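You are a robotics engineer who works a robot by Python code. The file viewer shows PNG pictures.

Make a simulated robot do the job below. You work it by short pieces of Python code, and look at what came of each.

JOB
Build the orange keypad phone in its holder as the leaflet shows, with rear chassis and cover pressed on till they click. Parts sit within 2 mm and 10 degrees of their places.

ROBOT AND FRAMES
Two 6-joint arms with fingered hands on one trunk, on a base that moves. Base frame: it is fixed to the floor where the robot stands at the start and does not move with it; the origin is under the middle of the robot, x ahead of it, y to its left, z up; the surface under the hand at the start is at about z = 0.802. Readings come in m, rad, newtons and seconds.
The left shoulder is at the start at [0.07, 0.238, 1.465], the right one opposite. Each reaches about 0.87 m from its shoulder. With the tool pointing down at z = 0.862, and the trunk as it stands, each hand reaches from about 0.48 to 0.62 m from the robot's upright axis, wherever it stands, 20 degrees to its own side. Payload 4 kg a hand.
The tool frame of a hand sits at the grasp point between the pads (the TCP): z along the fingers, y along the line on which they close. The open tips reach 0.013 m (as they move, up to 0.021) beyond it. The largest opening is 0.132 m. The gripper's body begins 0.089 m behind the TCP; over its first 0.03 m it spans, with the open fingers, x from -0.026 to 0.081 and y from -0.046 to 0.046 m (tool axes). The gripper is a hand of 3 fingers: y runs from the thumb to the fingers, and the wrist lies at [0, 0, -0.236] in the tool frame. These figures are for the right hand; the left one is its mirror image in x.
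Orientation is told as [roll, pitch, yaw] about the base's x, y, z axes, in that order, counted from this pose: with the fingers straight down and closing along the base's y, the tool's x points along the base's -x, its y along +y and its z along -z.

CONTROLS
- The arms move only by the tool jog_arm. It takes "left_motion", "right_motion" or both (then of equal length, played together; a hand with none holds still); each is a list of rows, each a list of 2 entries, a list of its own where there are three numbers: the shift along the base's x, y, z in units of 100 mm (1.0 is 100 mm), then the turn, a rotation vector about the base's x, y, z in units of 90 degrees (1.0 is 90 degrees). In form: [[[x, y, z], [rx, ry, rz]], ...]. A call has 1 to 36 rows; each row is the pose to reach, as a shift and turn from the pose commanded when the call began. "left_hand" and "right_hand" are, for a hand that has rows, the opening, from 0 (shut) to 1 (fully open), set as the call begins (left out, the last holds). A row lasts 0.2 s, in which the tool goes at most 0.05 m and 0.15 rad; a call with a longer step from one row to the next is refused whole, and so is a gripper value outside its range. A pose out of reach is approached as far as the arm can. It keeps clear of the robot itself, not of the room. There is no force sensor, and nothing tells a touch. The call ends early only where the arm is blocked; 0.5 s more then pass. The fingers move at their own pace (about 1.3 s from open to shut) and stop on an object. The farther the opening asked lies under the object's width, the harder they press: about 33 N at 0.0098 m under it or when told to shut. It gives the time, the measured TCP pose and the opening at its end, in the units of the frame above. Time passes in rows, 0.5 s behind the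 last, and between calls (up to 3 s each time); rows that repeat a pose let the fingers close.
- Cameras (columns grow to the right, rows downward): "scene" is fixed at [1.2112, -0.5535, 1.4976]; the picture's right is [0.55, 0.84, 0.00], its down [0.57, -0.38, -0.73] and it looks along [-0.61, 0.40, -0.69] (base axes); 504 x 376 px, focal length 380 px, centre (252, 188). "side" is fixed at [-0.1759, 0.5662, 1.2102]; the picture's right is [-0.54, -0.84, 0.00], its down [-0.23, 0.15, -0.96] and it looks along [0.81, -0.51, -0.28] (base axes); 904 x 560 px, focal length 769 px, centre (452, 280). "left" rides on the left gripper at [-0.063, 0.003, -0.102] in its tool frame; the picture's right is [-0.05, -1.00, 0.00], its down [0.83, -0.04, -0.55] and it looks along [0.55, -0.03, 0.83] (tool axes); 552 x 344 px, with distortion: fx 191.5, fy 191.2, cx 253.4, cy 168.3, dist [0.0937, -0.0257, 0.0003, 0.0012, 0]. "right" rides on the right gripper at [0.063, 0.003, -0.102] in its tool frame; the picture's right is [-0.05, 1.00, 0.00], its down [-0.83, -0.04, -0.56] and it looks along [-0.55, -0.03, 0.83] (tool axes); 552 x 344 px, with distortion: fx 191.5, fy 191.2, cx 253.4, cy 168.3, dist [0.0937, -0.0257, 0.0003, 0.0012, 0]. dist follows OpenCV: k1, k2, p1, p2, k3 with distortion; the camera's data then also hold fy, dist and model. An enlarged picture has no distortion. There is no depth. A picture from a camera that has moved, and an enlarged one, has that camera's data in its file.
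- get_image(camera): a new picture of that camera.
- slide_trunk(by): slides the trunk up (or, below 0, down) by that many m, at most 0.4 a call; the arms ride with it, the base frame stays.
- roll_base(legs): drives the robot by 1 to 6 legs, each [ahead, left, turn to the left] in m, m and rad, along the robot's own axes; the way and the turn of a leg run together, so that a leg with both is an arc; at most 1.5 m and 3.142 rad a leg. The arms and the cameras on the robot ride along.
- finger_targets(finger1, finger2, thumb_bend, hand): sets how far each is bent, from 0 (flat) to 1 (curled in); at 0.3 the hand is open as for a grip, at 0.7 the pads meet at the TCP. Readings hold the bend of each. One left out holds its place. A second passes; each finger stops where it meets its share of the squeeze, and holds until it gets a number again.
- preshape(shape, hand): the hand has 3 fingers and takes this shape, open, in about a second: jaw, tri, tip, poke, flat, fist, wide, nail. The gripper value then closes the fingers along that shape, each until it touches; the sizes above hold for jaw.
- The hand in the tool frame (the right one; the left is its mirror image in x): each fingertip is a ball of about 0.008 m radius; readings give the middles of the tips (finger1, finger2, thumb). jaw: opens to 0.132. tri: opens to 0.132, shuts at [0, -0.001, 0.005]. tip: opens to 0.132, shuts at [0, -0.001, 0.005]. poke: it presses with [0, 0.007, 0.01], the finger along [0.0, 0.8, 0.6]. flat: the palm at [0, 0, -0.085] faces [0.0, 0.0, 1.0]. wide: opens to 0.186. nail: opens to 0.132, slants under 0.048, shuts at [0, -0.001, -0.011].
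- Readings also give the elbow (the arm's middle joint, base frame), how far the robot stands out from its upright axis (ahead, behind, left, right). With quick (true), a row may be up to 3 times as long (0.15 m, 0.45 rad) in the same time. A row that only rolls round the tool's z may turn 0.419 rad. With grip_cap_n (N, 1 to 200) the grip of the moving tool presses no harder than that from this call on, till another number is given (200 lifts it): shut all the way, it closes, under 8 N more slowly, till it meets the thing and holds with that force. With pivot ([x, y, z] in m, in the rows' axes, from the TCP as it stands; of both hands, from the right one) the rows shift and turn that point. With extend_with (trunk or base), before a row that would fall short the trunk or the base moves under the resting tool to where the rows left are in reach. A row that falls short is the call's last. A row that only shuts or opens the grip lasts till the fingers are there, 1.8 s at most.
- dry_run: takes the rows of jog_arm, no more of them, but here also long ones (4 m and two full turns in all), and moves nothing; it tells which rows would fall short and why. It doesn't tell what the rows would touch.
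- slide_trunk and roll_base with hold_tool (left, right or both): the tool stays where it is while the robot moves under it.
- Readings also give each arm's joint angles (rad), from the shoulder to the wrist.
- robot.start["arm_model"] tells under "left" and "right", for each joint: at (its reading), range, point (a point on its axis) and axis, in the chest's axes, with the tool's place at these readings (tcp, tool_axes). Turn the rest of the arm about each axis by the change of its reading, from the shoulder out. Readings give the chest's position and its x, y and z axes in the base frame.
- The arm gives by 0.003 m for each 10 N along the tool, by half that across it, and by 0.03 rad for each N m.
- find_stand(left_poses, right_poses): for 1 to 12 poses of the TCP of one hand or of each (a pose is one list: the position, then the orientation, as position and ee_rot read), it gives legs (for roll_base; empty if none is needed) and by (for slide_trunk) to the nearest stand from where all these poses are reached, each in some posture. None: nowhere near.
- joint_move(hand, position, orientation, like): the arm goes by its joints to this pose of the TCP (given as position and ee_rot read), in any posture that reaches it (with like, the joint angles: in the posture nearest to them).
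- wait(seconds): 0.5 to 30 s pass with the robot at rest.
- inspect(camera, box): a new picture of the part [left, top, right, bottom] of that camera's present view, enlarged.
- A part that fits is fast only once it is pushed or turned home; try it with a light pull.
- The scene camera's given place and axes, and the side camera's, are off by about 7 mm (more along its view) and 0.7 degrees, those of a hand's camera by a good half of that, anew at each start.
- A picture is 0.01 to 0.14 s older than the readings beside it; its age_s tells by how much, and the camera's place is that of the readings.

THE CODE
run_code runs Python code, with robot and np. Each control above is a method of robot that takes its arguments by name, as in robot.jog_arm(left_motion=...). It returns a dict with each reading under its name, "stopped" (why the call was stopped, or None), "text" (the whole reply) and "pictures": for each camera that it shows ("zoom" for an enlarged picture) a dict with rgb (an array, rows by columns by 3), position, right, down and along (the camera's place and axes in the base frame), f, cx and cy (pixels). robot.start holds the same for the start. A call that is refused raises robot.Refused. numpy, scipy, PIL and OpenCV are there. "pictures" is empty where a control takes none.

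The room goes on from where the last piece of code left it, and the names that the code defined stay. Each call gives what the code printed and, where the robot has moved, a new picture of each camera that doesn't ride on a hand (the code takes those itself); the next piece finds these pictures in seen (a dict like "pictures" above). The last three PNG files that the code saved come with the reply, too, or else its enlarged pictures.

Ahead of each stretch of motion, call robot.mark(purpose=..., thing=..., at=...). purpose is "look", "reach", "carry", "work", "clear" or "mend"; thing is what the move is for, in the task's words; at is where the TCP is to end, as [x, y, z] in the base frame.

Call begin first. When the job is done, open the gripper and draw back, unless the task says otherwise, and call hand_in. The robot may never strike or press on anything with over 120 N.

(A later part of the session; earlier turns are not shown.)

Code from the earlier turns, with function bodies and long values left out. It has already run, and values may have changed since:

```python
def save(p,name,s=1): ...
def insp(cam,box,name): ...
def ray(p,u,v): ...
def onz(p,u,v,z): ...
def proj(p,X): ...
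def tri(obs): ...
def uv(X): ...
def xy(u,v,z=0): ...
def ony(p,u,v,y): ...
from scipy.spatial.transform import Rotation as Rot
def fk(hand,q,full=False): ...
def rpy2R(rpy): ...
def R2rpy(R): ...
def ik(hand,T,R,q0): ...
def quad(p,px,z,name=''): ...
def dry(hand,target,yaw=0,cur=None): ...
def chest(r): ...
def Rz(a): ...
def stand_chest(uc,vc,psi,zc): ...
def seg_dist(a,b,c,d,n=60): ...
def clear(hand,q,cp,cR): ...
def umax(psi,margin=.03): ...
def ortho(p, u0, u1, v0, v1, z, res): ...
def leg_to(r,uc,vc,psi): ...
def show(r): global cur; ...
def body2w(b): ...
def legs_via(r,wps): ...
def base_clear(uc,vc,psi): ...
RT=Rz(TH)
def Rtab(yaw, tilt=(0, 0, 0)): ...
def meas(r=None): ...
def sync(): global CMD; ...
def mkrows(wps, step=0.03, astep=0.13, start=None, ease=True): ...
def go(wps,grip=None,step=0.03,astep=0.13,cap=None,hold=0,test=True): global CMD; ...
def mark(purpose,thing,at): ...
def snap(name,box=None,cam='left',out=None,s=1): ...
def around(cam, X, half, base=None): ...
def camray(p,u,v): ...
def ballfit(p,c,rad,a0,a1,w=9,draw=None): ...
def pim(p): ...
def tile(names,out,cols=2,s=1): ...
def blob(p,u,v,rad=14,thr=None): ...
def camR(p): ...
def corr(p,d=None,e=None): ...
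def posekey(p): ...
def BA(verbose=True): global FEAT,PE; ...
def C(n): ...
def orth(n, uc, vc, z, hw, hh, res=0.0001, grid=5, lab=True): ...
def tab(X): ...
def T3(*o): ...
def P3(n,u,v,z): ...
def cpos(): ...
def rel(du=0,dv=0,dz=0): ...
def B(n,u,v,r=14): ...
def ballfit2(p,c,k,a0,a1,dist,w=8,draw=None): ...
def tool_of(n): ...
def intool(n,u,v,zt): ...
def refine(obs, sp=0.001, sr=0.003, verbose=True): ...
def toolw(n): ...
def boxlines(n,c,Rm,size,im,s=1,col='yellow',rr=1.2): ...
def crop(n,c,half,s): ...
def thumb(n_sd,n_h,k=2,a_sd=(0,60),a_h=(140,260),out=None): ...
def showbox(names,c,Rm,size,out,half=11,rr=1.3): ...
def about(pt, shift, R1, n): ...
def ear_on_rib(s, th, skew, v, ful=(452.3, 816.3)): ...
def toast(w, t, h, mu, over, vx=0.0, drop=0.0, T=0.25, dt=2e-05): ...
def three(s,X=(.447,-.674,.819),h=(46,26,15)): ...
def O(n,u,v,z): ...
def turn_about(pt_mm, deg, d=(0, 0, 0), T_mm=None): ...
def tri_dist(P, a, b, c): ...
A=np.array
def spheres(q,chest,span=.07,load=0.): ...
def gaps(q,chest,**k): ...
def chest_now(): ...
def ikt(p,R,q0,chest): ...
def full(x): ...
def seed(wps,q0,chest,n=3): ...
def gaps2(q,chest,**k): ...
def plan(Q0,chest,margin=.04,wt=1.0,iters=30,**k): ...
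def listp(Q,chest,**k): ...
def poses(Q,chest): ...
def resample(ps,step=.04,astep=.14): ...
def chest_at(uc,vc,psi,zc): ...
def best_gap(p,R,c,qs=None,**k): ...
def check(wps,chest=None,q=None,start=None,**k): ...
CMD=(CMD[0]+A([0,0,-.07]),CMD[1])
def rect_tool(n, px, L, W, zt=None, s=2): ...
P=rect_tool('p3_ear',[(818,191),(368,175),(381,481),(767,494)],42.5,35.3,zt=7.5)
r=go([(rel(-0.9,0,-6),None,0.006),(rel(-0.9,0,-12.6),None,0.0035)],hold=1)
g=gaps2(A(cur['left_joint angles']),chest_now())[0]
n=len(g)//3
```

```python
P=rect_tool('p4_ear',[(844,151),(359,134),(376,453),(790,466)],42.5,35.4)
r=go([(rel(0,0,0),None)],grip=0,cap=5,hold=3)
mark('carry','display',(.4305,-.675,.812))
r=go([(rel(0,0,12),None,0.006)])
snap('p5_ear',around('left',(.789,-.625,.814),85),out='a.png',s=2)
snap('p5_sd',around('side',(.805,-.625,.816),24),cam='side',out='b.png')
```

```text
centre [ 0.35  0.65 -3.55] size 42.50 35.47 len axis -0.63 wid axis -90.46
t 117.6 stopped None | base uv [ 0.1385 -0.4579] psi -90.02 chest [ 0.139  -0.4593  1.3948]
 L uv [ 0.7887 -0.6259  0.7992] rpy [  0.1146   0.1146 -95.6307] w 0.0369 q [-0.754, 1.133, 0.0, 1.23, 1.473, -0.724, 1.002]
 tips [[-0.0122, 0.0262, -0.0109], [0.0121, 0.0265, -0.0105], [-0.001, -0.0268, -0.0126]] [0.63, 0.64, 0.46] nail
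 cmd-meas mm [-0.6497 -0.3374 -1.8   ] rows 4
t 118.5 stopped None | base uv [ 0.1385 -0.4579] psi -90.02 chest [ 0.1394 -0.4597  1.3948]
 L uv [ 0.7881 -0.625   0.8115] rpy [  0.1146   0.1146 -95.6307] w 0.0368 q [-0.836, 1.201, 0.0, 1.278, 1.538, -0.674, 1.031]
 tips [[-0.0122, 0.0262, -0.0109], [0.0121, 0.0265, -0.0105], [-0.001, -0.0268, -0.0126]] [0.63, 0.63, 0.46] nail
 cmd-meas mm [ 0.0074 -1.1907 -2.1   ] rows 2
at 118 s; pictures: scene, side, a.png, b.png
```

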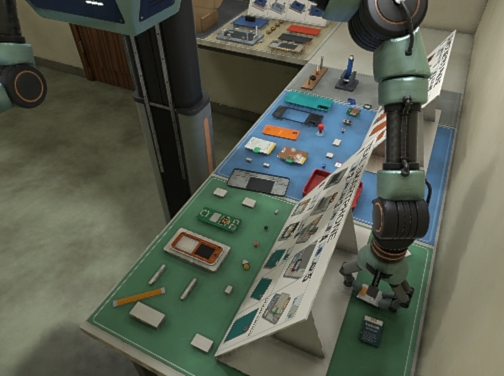

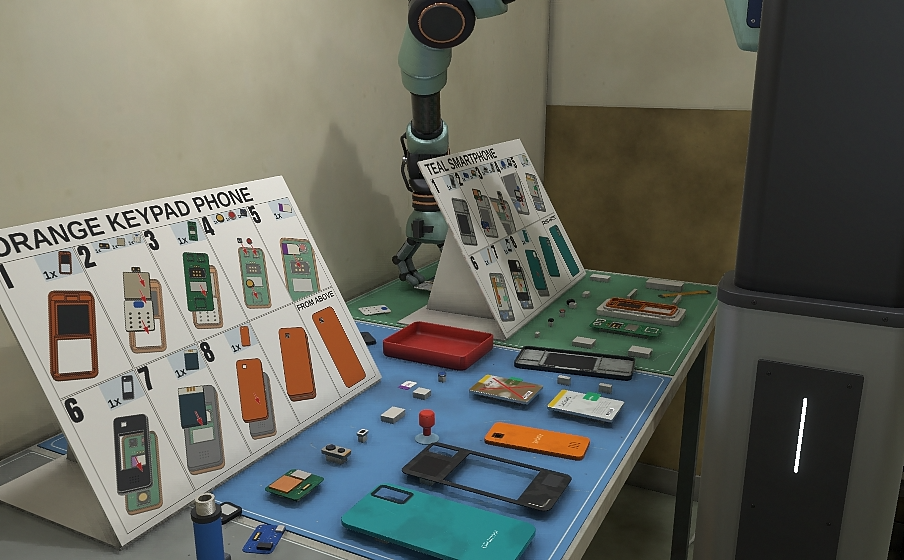

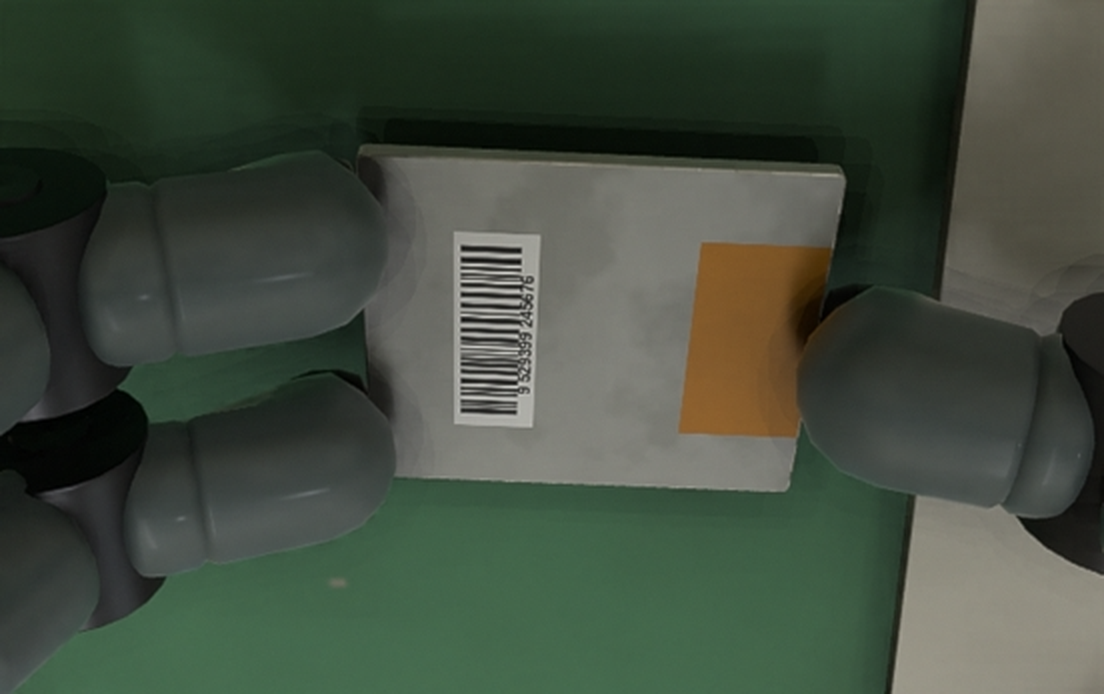

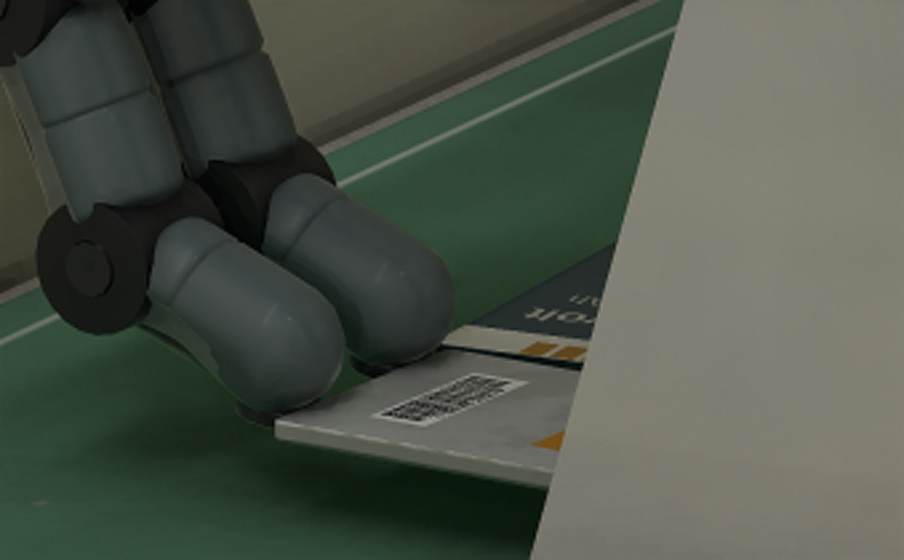

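```python
r=robot.slide_trunk(by=0.08); show(r); CMD=(CMD[0]+A([0,0,.08]),CMD[1]); print(' cmd-meas',1000*(RT.T@(CMD[0]-meas()[0])))
ch=chest_now(); q0=A(cur['left_joint angles'])
Q=seed([(cpos(),CMD[1]),((.812,-.68,.98),Rtab(-135,(14,0,0))),((.79,-.74,1.09),Rtab(-140,(20,0,0))),((.68,-.76,1.11),Rtab(-125,(20,-8,0))),((.54,-.72,.98),Rtab(-105,(10,-5,0))),((.4305,-.675,.86),Rtab(-90))],q0,ch,n=5)
Qc,c=plan(Q,ch,span=.072,load=.03,iters=40); print(c); listp(Qc,ch,span=.072,load=.03)
```

```text
t 120.0 stopped None | base uv [ 0.1386 -0.4578] psi -90.02 chest [ 0.1417 -0.4579  1.4748]
 L uv [ 0.7889 -0.6249  0.8896] rpy [  0.1146   0.1146 -95.6307] w 0.0368 q [-0.831, 1.196, 0.0, 1.274, 1.534, -0.677, 1.03]
 tips [[-0.0122, 0.0262, -0.0109], [0.0121, 0.0265, -0.0105], [-0.001, -0.0268, -0.0126]] [0.63, 0.63, 0.46] nail
 cmd-meas [-0.8496 -1.2648 -0.2   ]
0.02966330547058682
[ 0.788 -0.626  0.889] tilt [0. 0.] yaw -96 q [-0.81  1.18  1.27  1.51 -0.7   1.04] leaf 0.029(22) wall 0.024 low 0.034
[ 0.788 -0.648  0.905] tilt [-2.  2.] yaw -105 q [-0.72  1.2   1.26  1.5  -0.83  0.87] leaf 0.034(22) wall 0.023 low 0.050
[ 0.79  -0.669  0.923] tilt [-3.  4.] yaw -114 q [-0.63  1.21  1.24  1.49 -0.95  0.72] leaf 0.037(23) wall 0.023 low 0.068
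[ 0.795 -0.689  0.946] tilt [-3.  6.] yaw -124 q [-0.55  1.23  1.23  1.46 -1.07  0.57] leaf 0.026(25) wall 0.021 low 0.091
[ 0.802 -0.708  0.974] tilt [-2.  9.] yaw -133 q [-0.47  1.26  1.23  1.42 -1.18  0.44] leaf 0.021(25) wall 0.020 low 0.119
[ 0.807 -0.726  1.004] tilt [-1. 11.] yaw -141 q [-0.39  1.28  1.25  1.37 -1.3   0.35] leaf 0.029(25) wall 0.023 low 0.149
[ 0.805 -0.74   1.031] tilt [ 1. 13.] yaw -146 q [-0.32  1.3   1.28  1.31 -1.41  0.3 ] leaf 0.040(40) wall 0.031 low 0.176
[ 0.799 -0.752  1.056] tilt [ 2. 15.] yaw -149 q [-0.25  1.3   1.33  1.26 -1.52  0.29] leaf 0.050(42) wall 0.041 low 0.201
[ 0.79  -0.762  1.08 ] tilt [ 4. 17.] yaw -151 q [-0.19  1.3   1.39  1.21 -1.62  0.3 ] leaf 0.043(44) wall 0.054 low 0.225
[ 0.778 -0.77   1.101] tilt [ 7. 18.] yaw -153 q [-0.14  1.3   1.46  1.17 -1.71  0.34] leaf 0.039(44) wall 0.069 low 0.246
[ 0.762 -0.776  1.119] tilt [ 9. 19.] yaw -154 q [-0.12  1.3   1.54  1.13 -1.78  0.39] leaf 0.038(44) wall 0.088 low 0.264
[ 0.744 -0.78   1.131] tilt [11. 20.] yaw -154 q [-0.1   1.29  1.63  1.1  -1.84  0.45] leaf 0.038(44) wall 0.109 low 0.276
[ 0.722 -0.782  1.137] tilt [13. 19.] yaw -155 q [-0.1   1.27  1.72  1.07 -1.89  0.52] leaf 0.038(44) wall 0.132 low 0.282
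[ 0.699 -0.782  1.134] tilt [14. 18.] yaw -155 q [-0.1   1.24  1.8   1.04 -1.92  0.59] leaf 0.037(44) wall 0.156 low 0.279
[ 0.676 -0.78   1.124] tilt [15. 17.] yaw -154 q [-0.12  1.2   1.88  1.   -1.93  0.67] leaf 0.037(44) wall 0.165 low 0.269
[ 0.653 -0.777  1.107] tilt [14. 16.] yaw -152 q [-0.15  1.14  1.93  0.96 -1.92  0.76] leaf 0.042(44) wall 0.172 low 0.252
[ 0.63  -0.771  1.086] tilt [13. 14.] yaw -150 q [-0.19  1.07  1.98  0.9  -1.9   0.84] leaf 0.051(44) wall 0.181 low 0.231
[ 0.608 -0.764  1.062] tilt [12. 13.] yaw -146 q [-0.23  1.    2.01  0.84 -1.87  0.93] leaf 0.058(44) wall 0.193 low 0.207
[ 0.586 -0.756  1.037] tilt [10. 11.] yaw -141 q [-0.28  0.92  2.03  0.77 -1.83  1.02] leaf 0.065(34) wall 0.208 low 0.182
[ 0.563 -0.747  1.011] tilt [ 8. 10.] yaw -136 q [-0.33  0.83  2.04  0.69 -1.79  1.11] leaf 0.066(34) wall 0.226 low 0.156
[ 0.541 -0.737  0.984] tilt [6. 8.] yaw -129 q [-0.38  0.74  2.05  0.62 -1.73  1.19] leaf 0.068(34) wall 0.247 low 0.129
[ 0.519 -0.726  0.958] tilt [4. 6.] yaw -122 q [-0.42  0.64  2.04  0.53 -1.66  1.29] leaf 0.069(34) wall 0.271 low 0.103
[ 0.497 -0.714  0.932] tilt [3. 5.] yaw -114 q [-0.47  0.54  2.03  0.45 -1.59  1.38] leaf 0.071(34) wall 0.299 low 0.077
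[ 0.475 -0.702  0.907] tilt [1. 3.] yaw -106 q [-0.51  0.43  2.    0.36 -1.51  1.47] leaf 0.075(34) wall 0.328 low 0.052
[ 0.453 -0.689  0.883] tilt [0. 1.] yaw -98 q [-0.55  0.33  1.97  0.28 -1.43  1.56] leaf 0.081(34) wall 0.360 low 0.028
[ 0.431 -0.675  0.86 ] tilt [0. 0.] yaw -90 q [-0.59  0.22  1.93  0.19 -1.34  1.65] leaf 0.088(34) wall 0.382 low 0.005
at 120 s; pictures: scene, side
```

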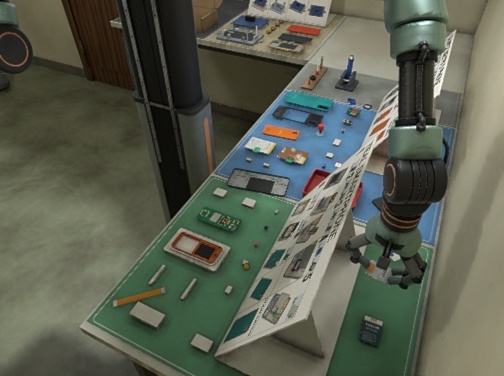

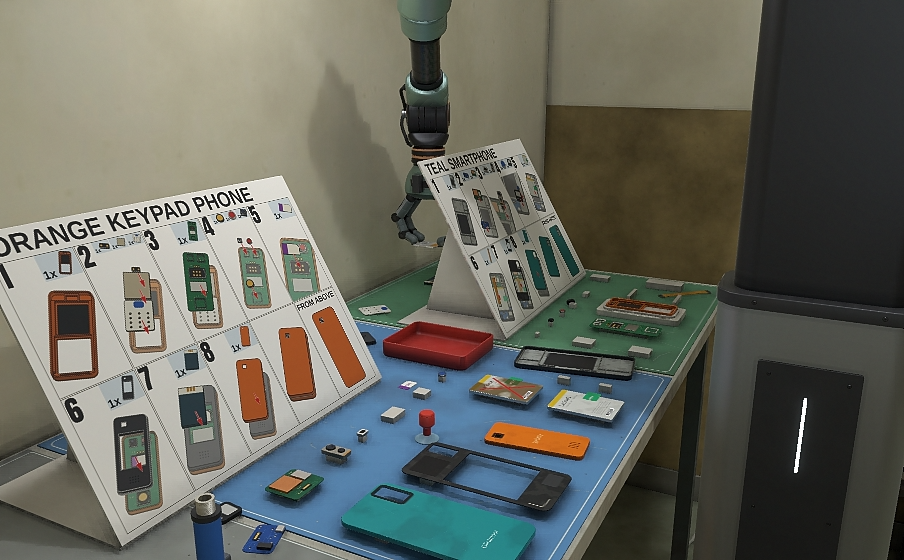

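```python
PCs=poses(Qc,ch)
path=resample([(cpos(),CMD[1])]+PCs[1:]+[(A([.4298,-.6757,.835]),Rtab(-90))],step=.035)
r=go(path+[((.4298,-.6757,.8185),None,.009)],astep=.149,hold=1)
snap('p6_ear',around('left',(.43,-.674,.82),85),out='a.png',s=2)
snap('p6_sd',around('side',(.43,-.674,.82),30),cam='side',out='b.png')
snap('p6_sc',around('scene',(.43,-.674,.82),22),cam='scene',out='c.png')
```

```text
t 126.5 stopped None | base uv [ 0.1385 -0.4579] psi -90.02 chest [ 0.1382 -0.4579  1.4735]
 L uv [ 0.4309 -0.674   0.8196] rpy [ -0.4584   0.0573 -89.7865] w 0.0365 q [-0.553, 0.194, 0.0, 1.777, 0.182, -1.216, 1.613]
 tips [[-0.012, 0.027, -0.0112], [0.0118, 0.0271, -0.0109], [0.0, -0.0278, -0.013]] [0.63, 0.63, 0.47] nail
 cmd-meas mm [-1.1077 -1.6887 -1.1   ] rows 28
at 127 s; pictures: scene, side, a.png, b.png, c.png
```

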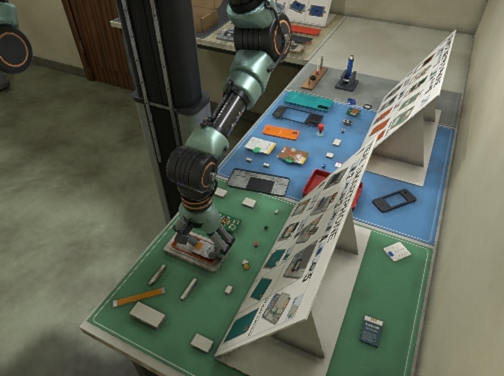

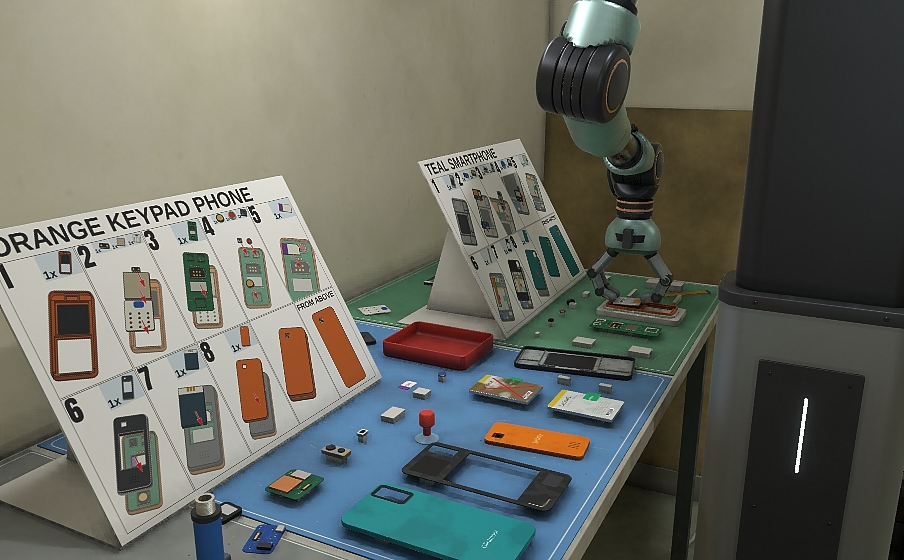

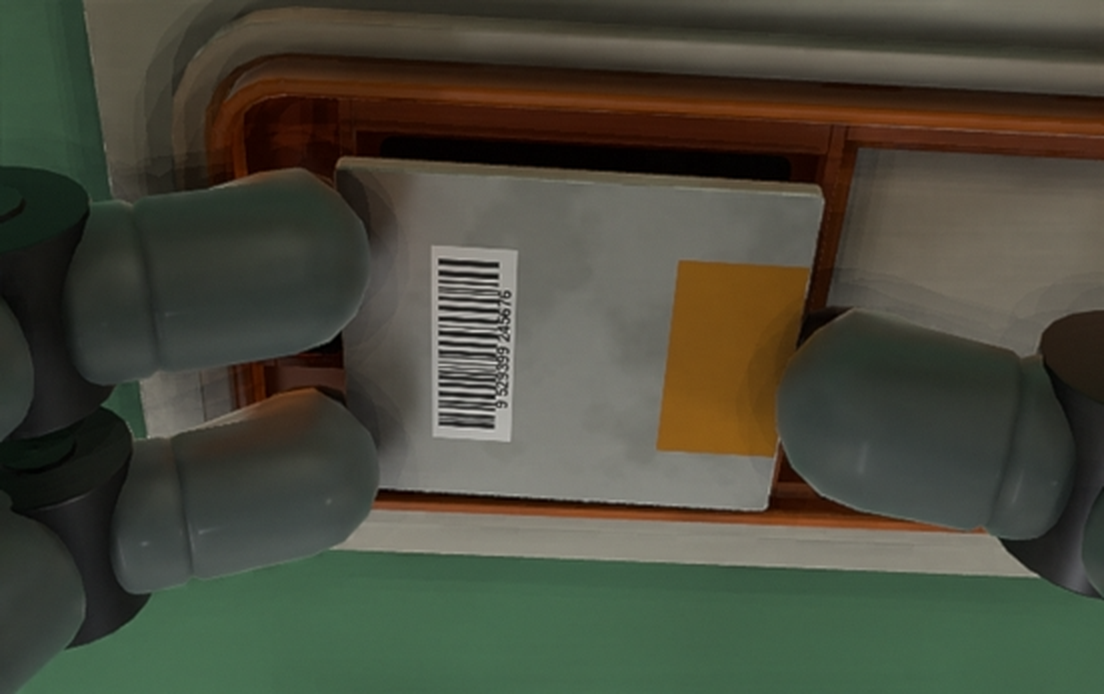

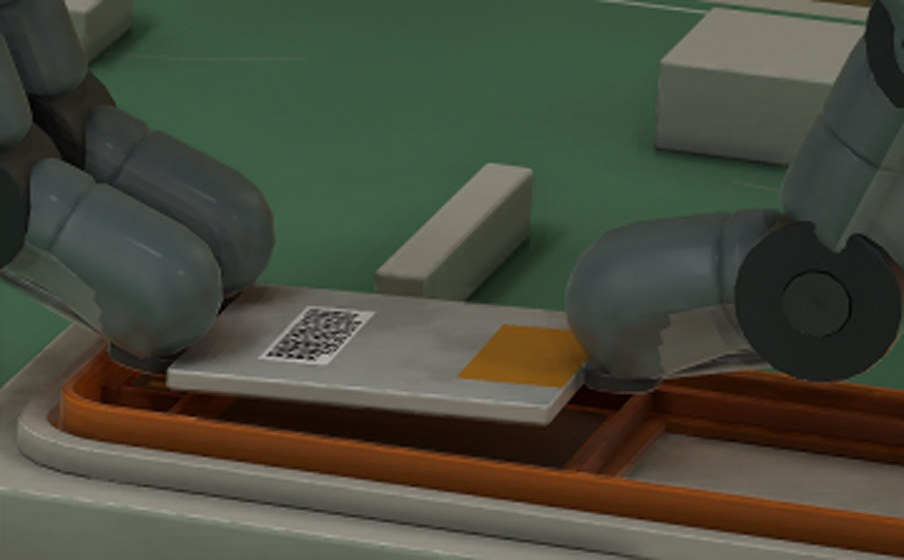

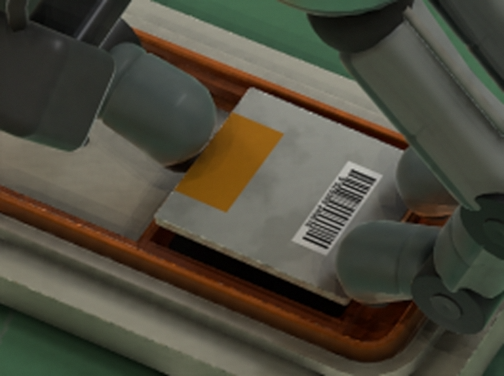

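```python
F=[]
for a,b in [((502,324),(227,212)),((457,377),(284,134)),((375,312),(292,239)),((326,364),(349,162)),((259,357),(383,176)),((307,306),(326,256)),((546,407),(249,88))]:
    x=T3(('p6_sd',*a),('p6_sc',*b)); F.append(x[0]); print(x)
hp=[(679,261),(657,449),(518,250),(511,442),(433,437),(431,246),(768,510)]
refine([('p6_ear',F[i],hp[i][0]/2,hp[i][1]/2) for i in range(6)])
zd=np.mean([f[2] for f in F[:6]]); print('z',zd,'T',tab(toolw('p6_ear')[0]))
print('display corners',[P3('p6_ear',u/2,v/2,zd/1000) for u,v in [(823,197),(769,511),(336,168)]])
print('pocket corners',[P3('p6_ear',u/2,v/2,.8163) for u,v in [(356,130),(829,153)]])
orth('p6_ear',.43,-.690,.8163,.030,.010,res=0.00005).save('a.png')
```

```text
(array([ 422.37, -684.9 ,  824.18]), array([0.03, 0.03]))
(array([ 422.15, -663.6 ,  823.84]), array([0.08, 0.08]))
(array([ 436.77, -684.7 ,  823.63]), array([0.01, 0.01]))
(array([ 436.9 , -663.68,  823.23]), array([0.12, 0.12]))
(array([ 444.49, -663.63,  822.98]), array([0.15, 0.15]))
(array([ 444.58, -685.06,  823.16]), array([0.03, 0.03]))
(array([ 410.27, -656.78,  824.04]), array([0.22, 0.22]))
pose fix [0.4  0.03 0.2 ] [-0.02  0.03 -0.05] res [ 0.1  0.   0.7  0.6  0.   1.7 -0.8 -0.9 -0.1 -0.4 -0.1 -1.1]
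z 823.5033333333334 T [ 430.46 -674.06  818.97]
display corners [array([ 410.42, -691.4 ,  823.5 ]), array([ 410.02, -656.11,  823.5 ]), array([ 452.66, -692.15,  823.5 ])]
pocket corners [array([ 451.83, -692.69,  816.3 ]), array([ 408.72, -692.48,  816.3 ])]
at 127 s; pictures: a.png
```

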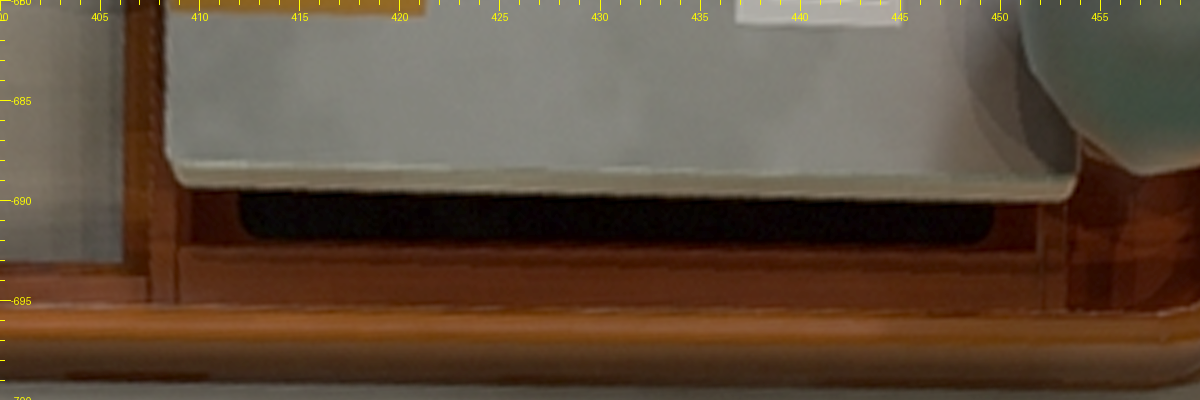

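```python
def rot_about(pt_mm,rv_deg,d=(0,0,0),T_mm=None):
    T=A(T_mm if T_mm is not None else cpos()*1000,float); Rm=Rot.from_rotvec(np.radians(rv_deg)).as_matrix()
    v=T-A(pt_mm,float); return rel(*(Rm@v-v+A(d,float))),RT@Rm@RT.T@CMD[1]
p,R=rot_about((431.6,-674.25,822.5),(0.8,-2.3,-0.2),(-1.1,0,-2),tab(toolw('p6_ear')[0]))
r=go([(p,R),(p+[0,0,-.0027],None,0.0015)],hold=1)
snap('p7_ear',around('left',(.43,-.680,.818),80),out='a.png',s=2)
snap('p7_sd',around('side',(.43,-.674,.818),26),cam='side',out='b.png')
snap('p7_sc',around('scene',(.43,-.674,.818),20),cam='scene')
tile([orth('p7_ear',.43,-.690,.8163,.030,.009,res=0.00005),orth('p7_sc',.43,-.690,.8163,.030,.009,res=0.00005)],'c.png',1)
```

```text
t 127.5 stopped None | base uv [ 0.1385 -0.4579] psi -90.02 chest [ 0.1385 -0.4579  1.4735]
 L uv [ 0.4311 -0.6746  0.8143] rpy [  2.1199   0.6303 -90.3595] w 0.0365 q [-0.539, 0.154, 0.0, 1.759, 0.101, -1.229, 1.607]
 tips [[-0.012, 0.027, -0.0112], [0.0118, 0.0271, -0.0109], [0.0, -0.0278, -0.013]] [0.63, 0.63, 0.47] nail
 cmd-meas mm [-2.2911 -1.0366 -0.5399] rows 4
c.png tile size 1200 360
at 127 s; pictures: scene, side, a.png, b.png, c.png
```

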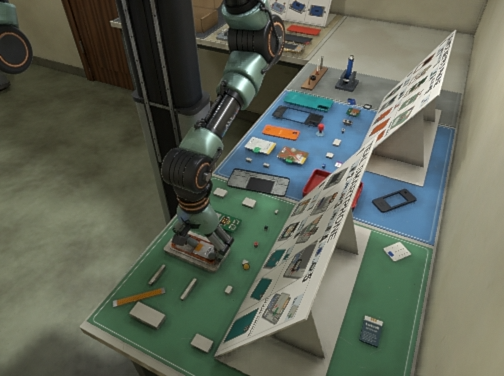

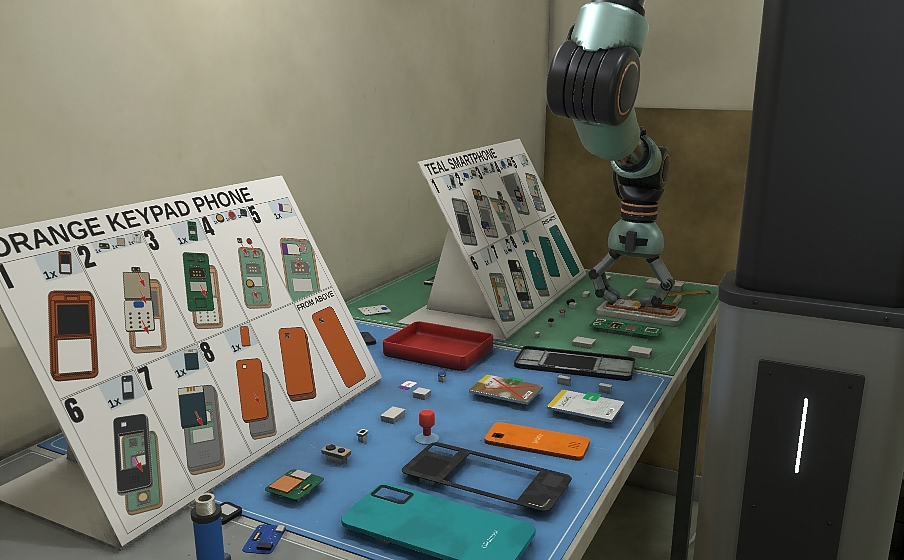

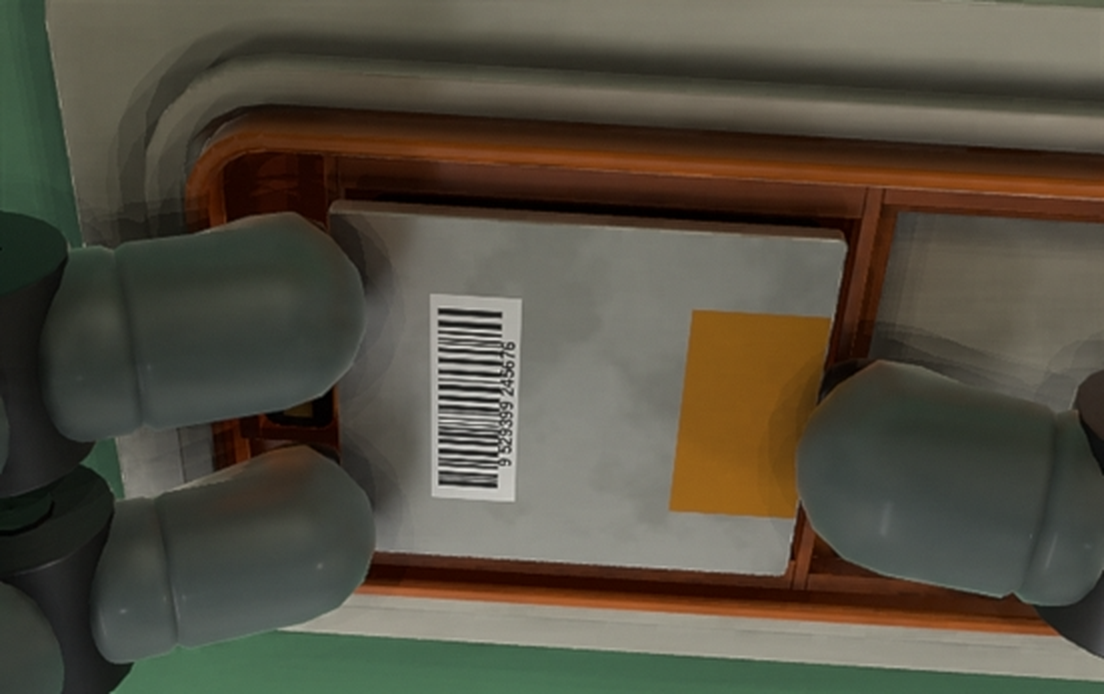

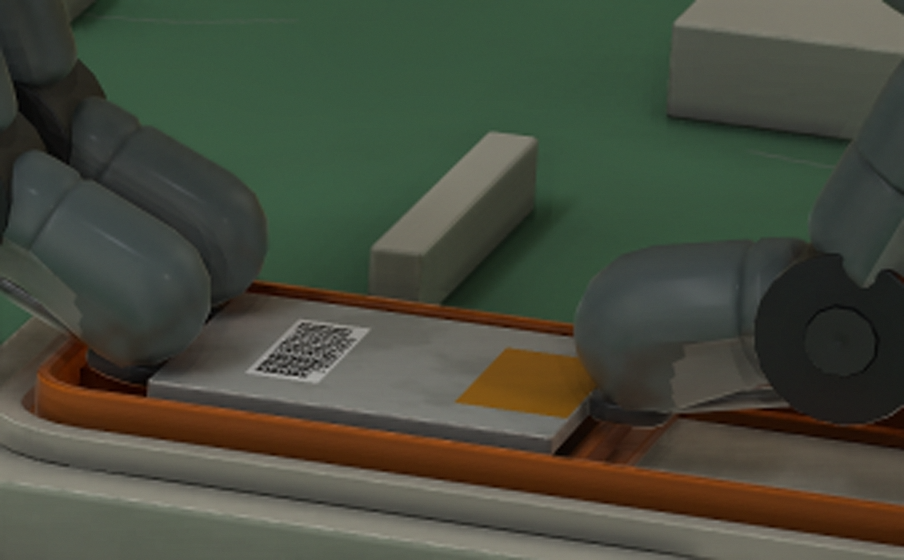

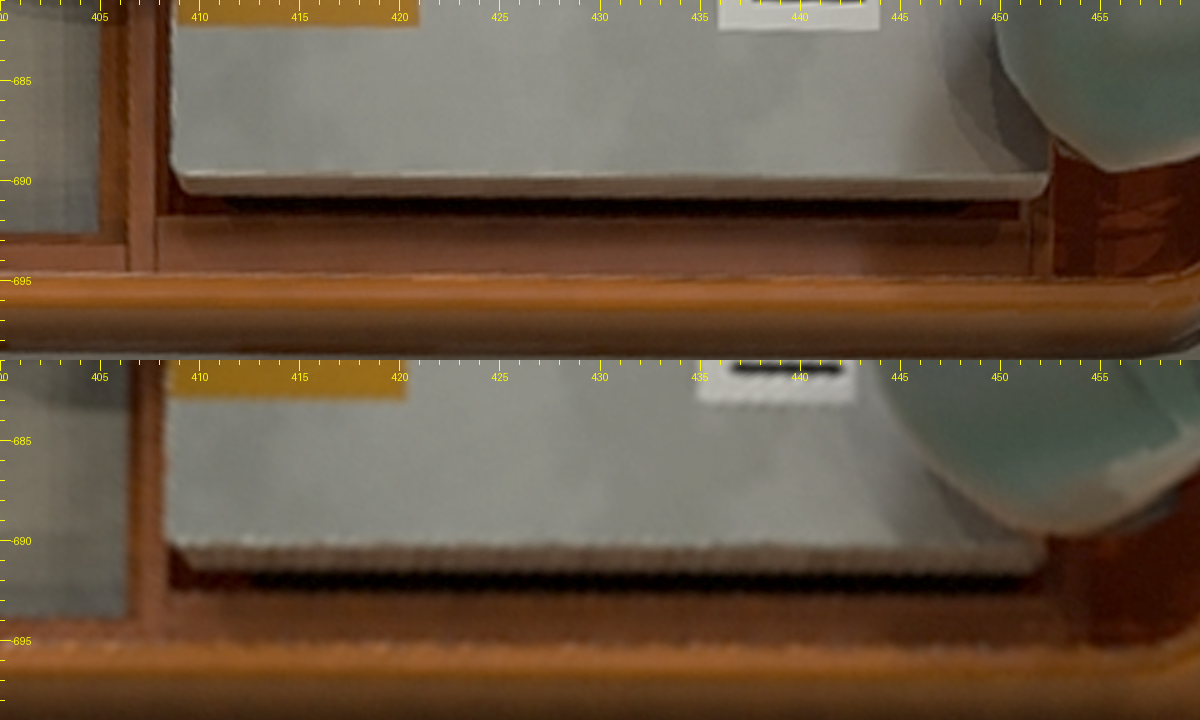

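```python
F=[T3(('p7_sd',505,348),O('p7_sc',420.35,-682.9,816.3)),T3(('p7_sd',371,328),O('p7_sc',434.9,-683.2,816.3)),T3(('p7_sd',301,319),O('p7_sc',442.7,-683.2,816.3))]
print(F)
refine([('p7_ear',F[i][0],u/2,v/2) for i,(u,v) in enumerate([(693,310),(522,298),(430,294)])])
zd=np.mean([f[0][2] for f in F])
print('display top corners',[P3('p7_ear',u/2,v/2,zd/1000) for u,v in [(847,240),(787,576),(329,211)]])
print('pocket corners',[P3('p7_ear',u/2,v/2,.8163) for u,v in [(341,186),(861,219),(790,588)]])
```

```text
[(array([ 421.94, -684.69,  819.29]), array([0.1, 0.1])), (array([ 436.42, -685.03,  819.36]), array([0.07, 0.07])), (array([ 444.06, -685.  ,  819.28]), array([0.02, 0.02]))]
pose fix [ 0.62 -0.47 -0.61] [ 0.    0.02 -0.02] res [-0.2  0.3 -0.4  0.   0.5 -0.5]
display top corners [array([ 410.11, -691.97,  819.31]), array([ 410.07, -656.4 ,  819.31]), array([ 452.3 , -692.04,  819.31])]
pocket corners [array([ 451.8 , -692.95,  816.3 ]), array([ 408.62, -692.52,  816.3 ]), array([ 408.9 , -652.39,  816.3 ])]
at 127 s; pictures: none, as the robot has not moved
```

```python
r=go([(rel(-1.05,-0.1,-0.8),None)],hold=1)
snap('p8_ear',around('left',(.43,-.680,.818),80))
snap('p8_sc',around('scene',(.43,-.674,.818),20),cam='scene')
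tile([orth('p8_ear',.43,-.690,.8163,.030,.009,res=0.00005),orth('p8_sc',.43,-.690,.8163,.030,.009,res=0.00005)],'c.png',1)
```

```text
t 127.9 stopped None | base uv [ 0.1385 -0.4579] psi -90.02 chest [ 0.1381 -0.458   1.4735]
 L uv [ 0.4284 -0.6751  0.8127] rpy [  2.1199   0.6303 -90.3595] w 0.0365 q [-0.538, 0.15, 0.0, 1.756, 0.098, -1.227, 1.606]
 tips [[-0.012, 0.027, -0.0112], [0.0119, 0.027, -0.0102], [0.0, -0.0278, -0.013]] [0.63, 0.63, 0.47] nail
 cmd-meas mm [-0.6173 -0.6562  0.2601] rows 2
c.png tile size 1200 360
at 128 s; pictures: scene, side, c.png
```

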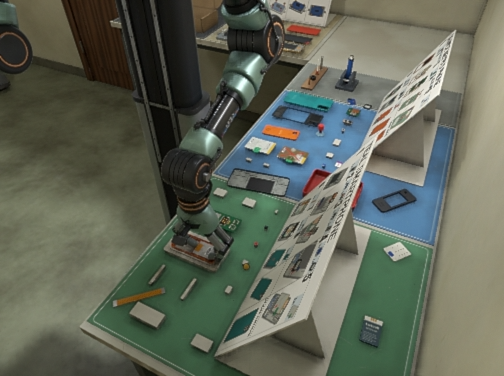

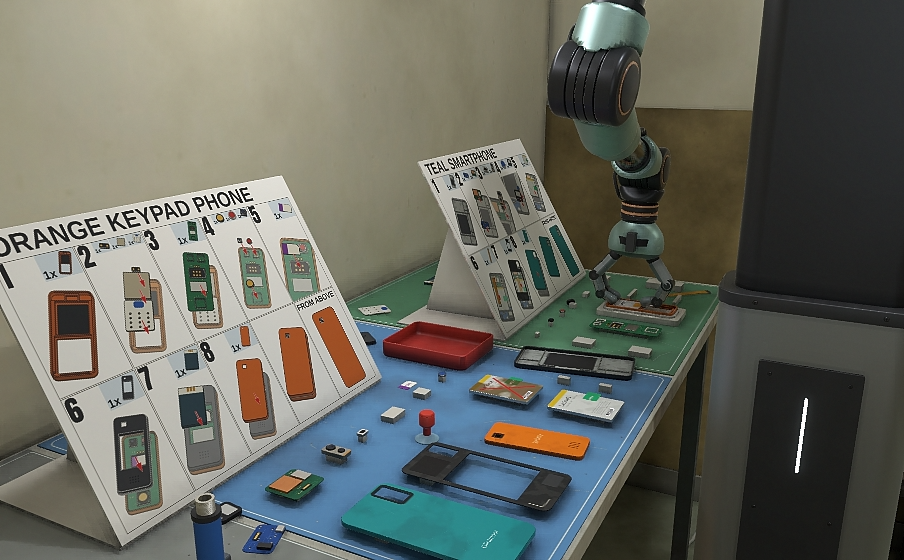

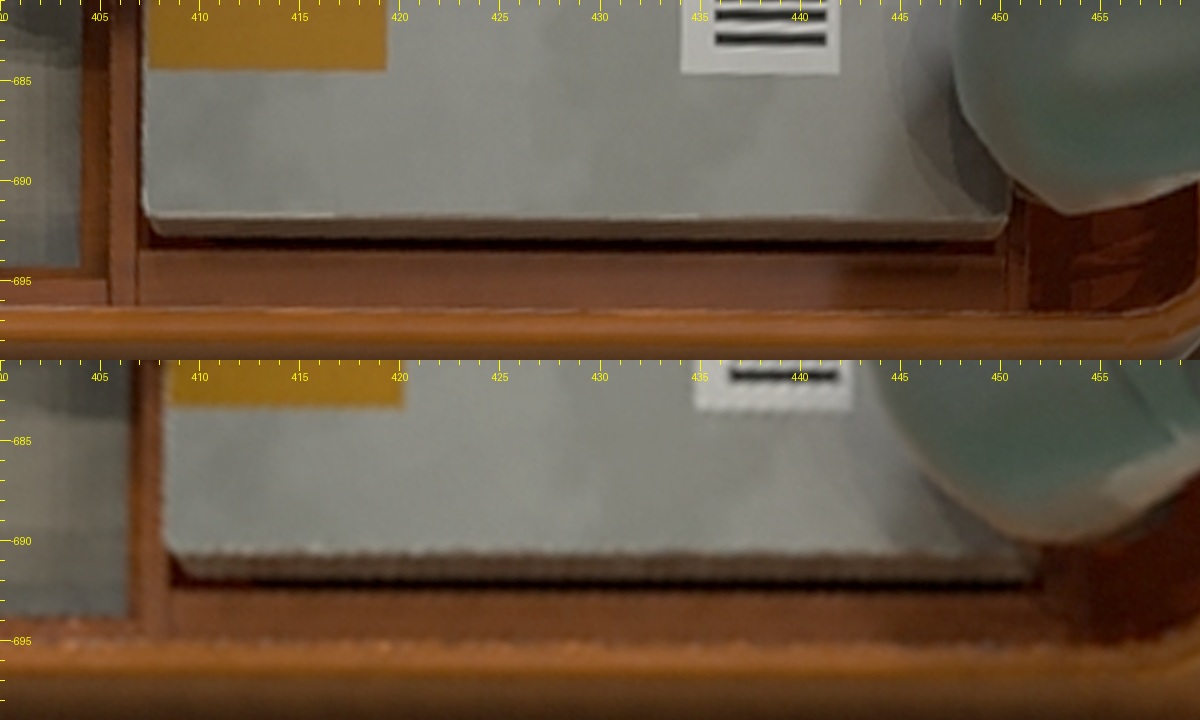

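```python
r=go([(rel(-0.4,0,0),None)])
r=go([(rel(0,0,0),None)],grip=0.314,hold=1)
snap('p9_ear',around('left',(.43,-.680,.818),80),out='a.png',s=2)
snap('p9_sd',around('side',(.43,-.674,.818),26),cam='side',out='b.png')
snap('p9_sc',around('scene',(.43,-.674,.818),20),cam='scene')
tile([orth('p9_ear',.43,-.690,.8163,.030,.009,res=0.00005),orth('p9_sc',.43,-.690,.8163,.030,.009,res=0.00005)],'c.png',1)
```

```text
t 128.4 stopped None | base uv [ 0.1385 -0.4579] psi -90.02 chest [ 0.1382 -0.4579  1.4735]
 L uv [ 0.4283 -0.6753  0.8127] rpy [  2.1199   0.6303 -90.3595] w 0.0365 q [-0.538, 0.15, 0.0, 1.756, 0.099, -1.227, 1.606]
 tips [[-0.012, 0.027, -0.0112], [0.0132, 0.0269, -0.0111], [0.0, -0.0278, -0.013]] [0.63, 0.63, 0.47] nail
 cmd-meas mm [-0.9155 -0.4841  0.2601] rows 1
t 129.5 stopped None | base uv [ 0.1385 -0.4579] psi -90.02 chest [ 0.1382 -0.4579  1.4735]
 L uv [ 0.4285 -0.6751  0.8127] rpy [  2.1199   0.6303 -90.3595] w 0.0404 q [-0.538, 0.15, 0.0, 1.756, 0.099, -1.227, 1.606]
 tips [[-0.0124, 0.029, -0.0103], [0.0117, 0.0295, -0.011], [0.0008, -0.03, -0.0127]] [0.61, 0.61, 0.43] nail
 cmd-meas mm [-1.1034 -0.6053  0.2601] rows 2
c.png tile size 1200 360
at 130 s; pictures: scene, side, a.png, b.png, c.png
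```

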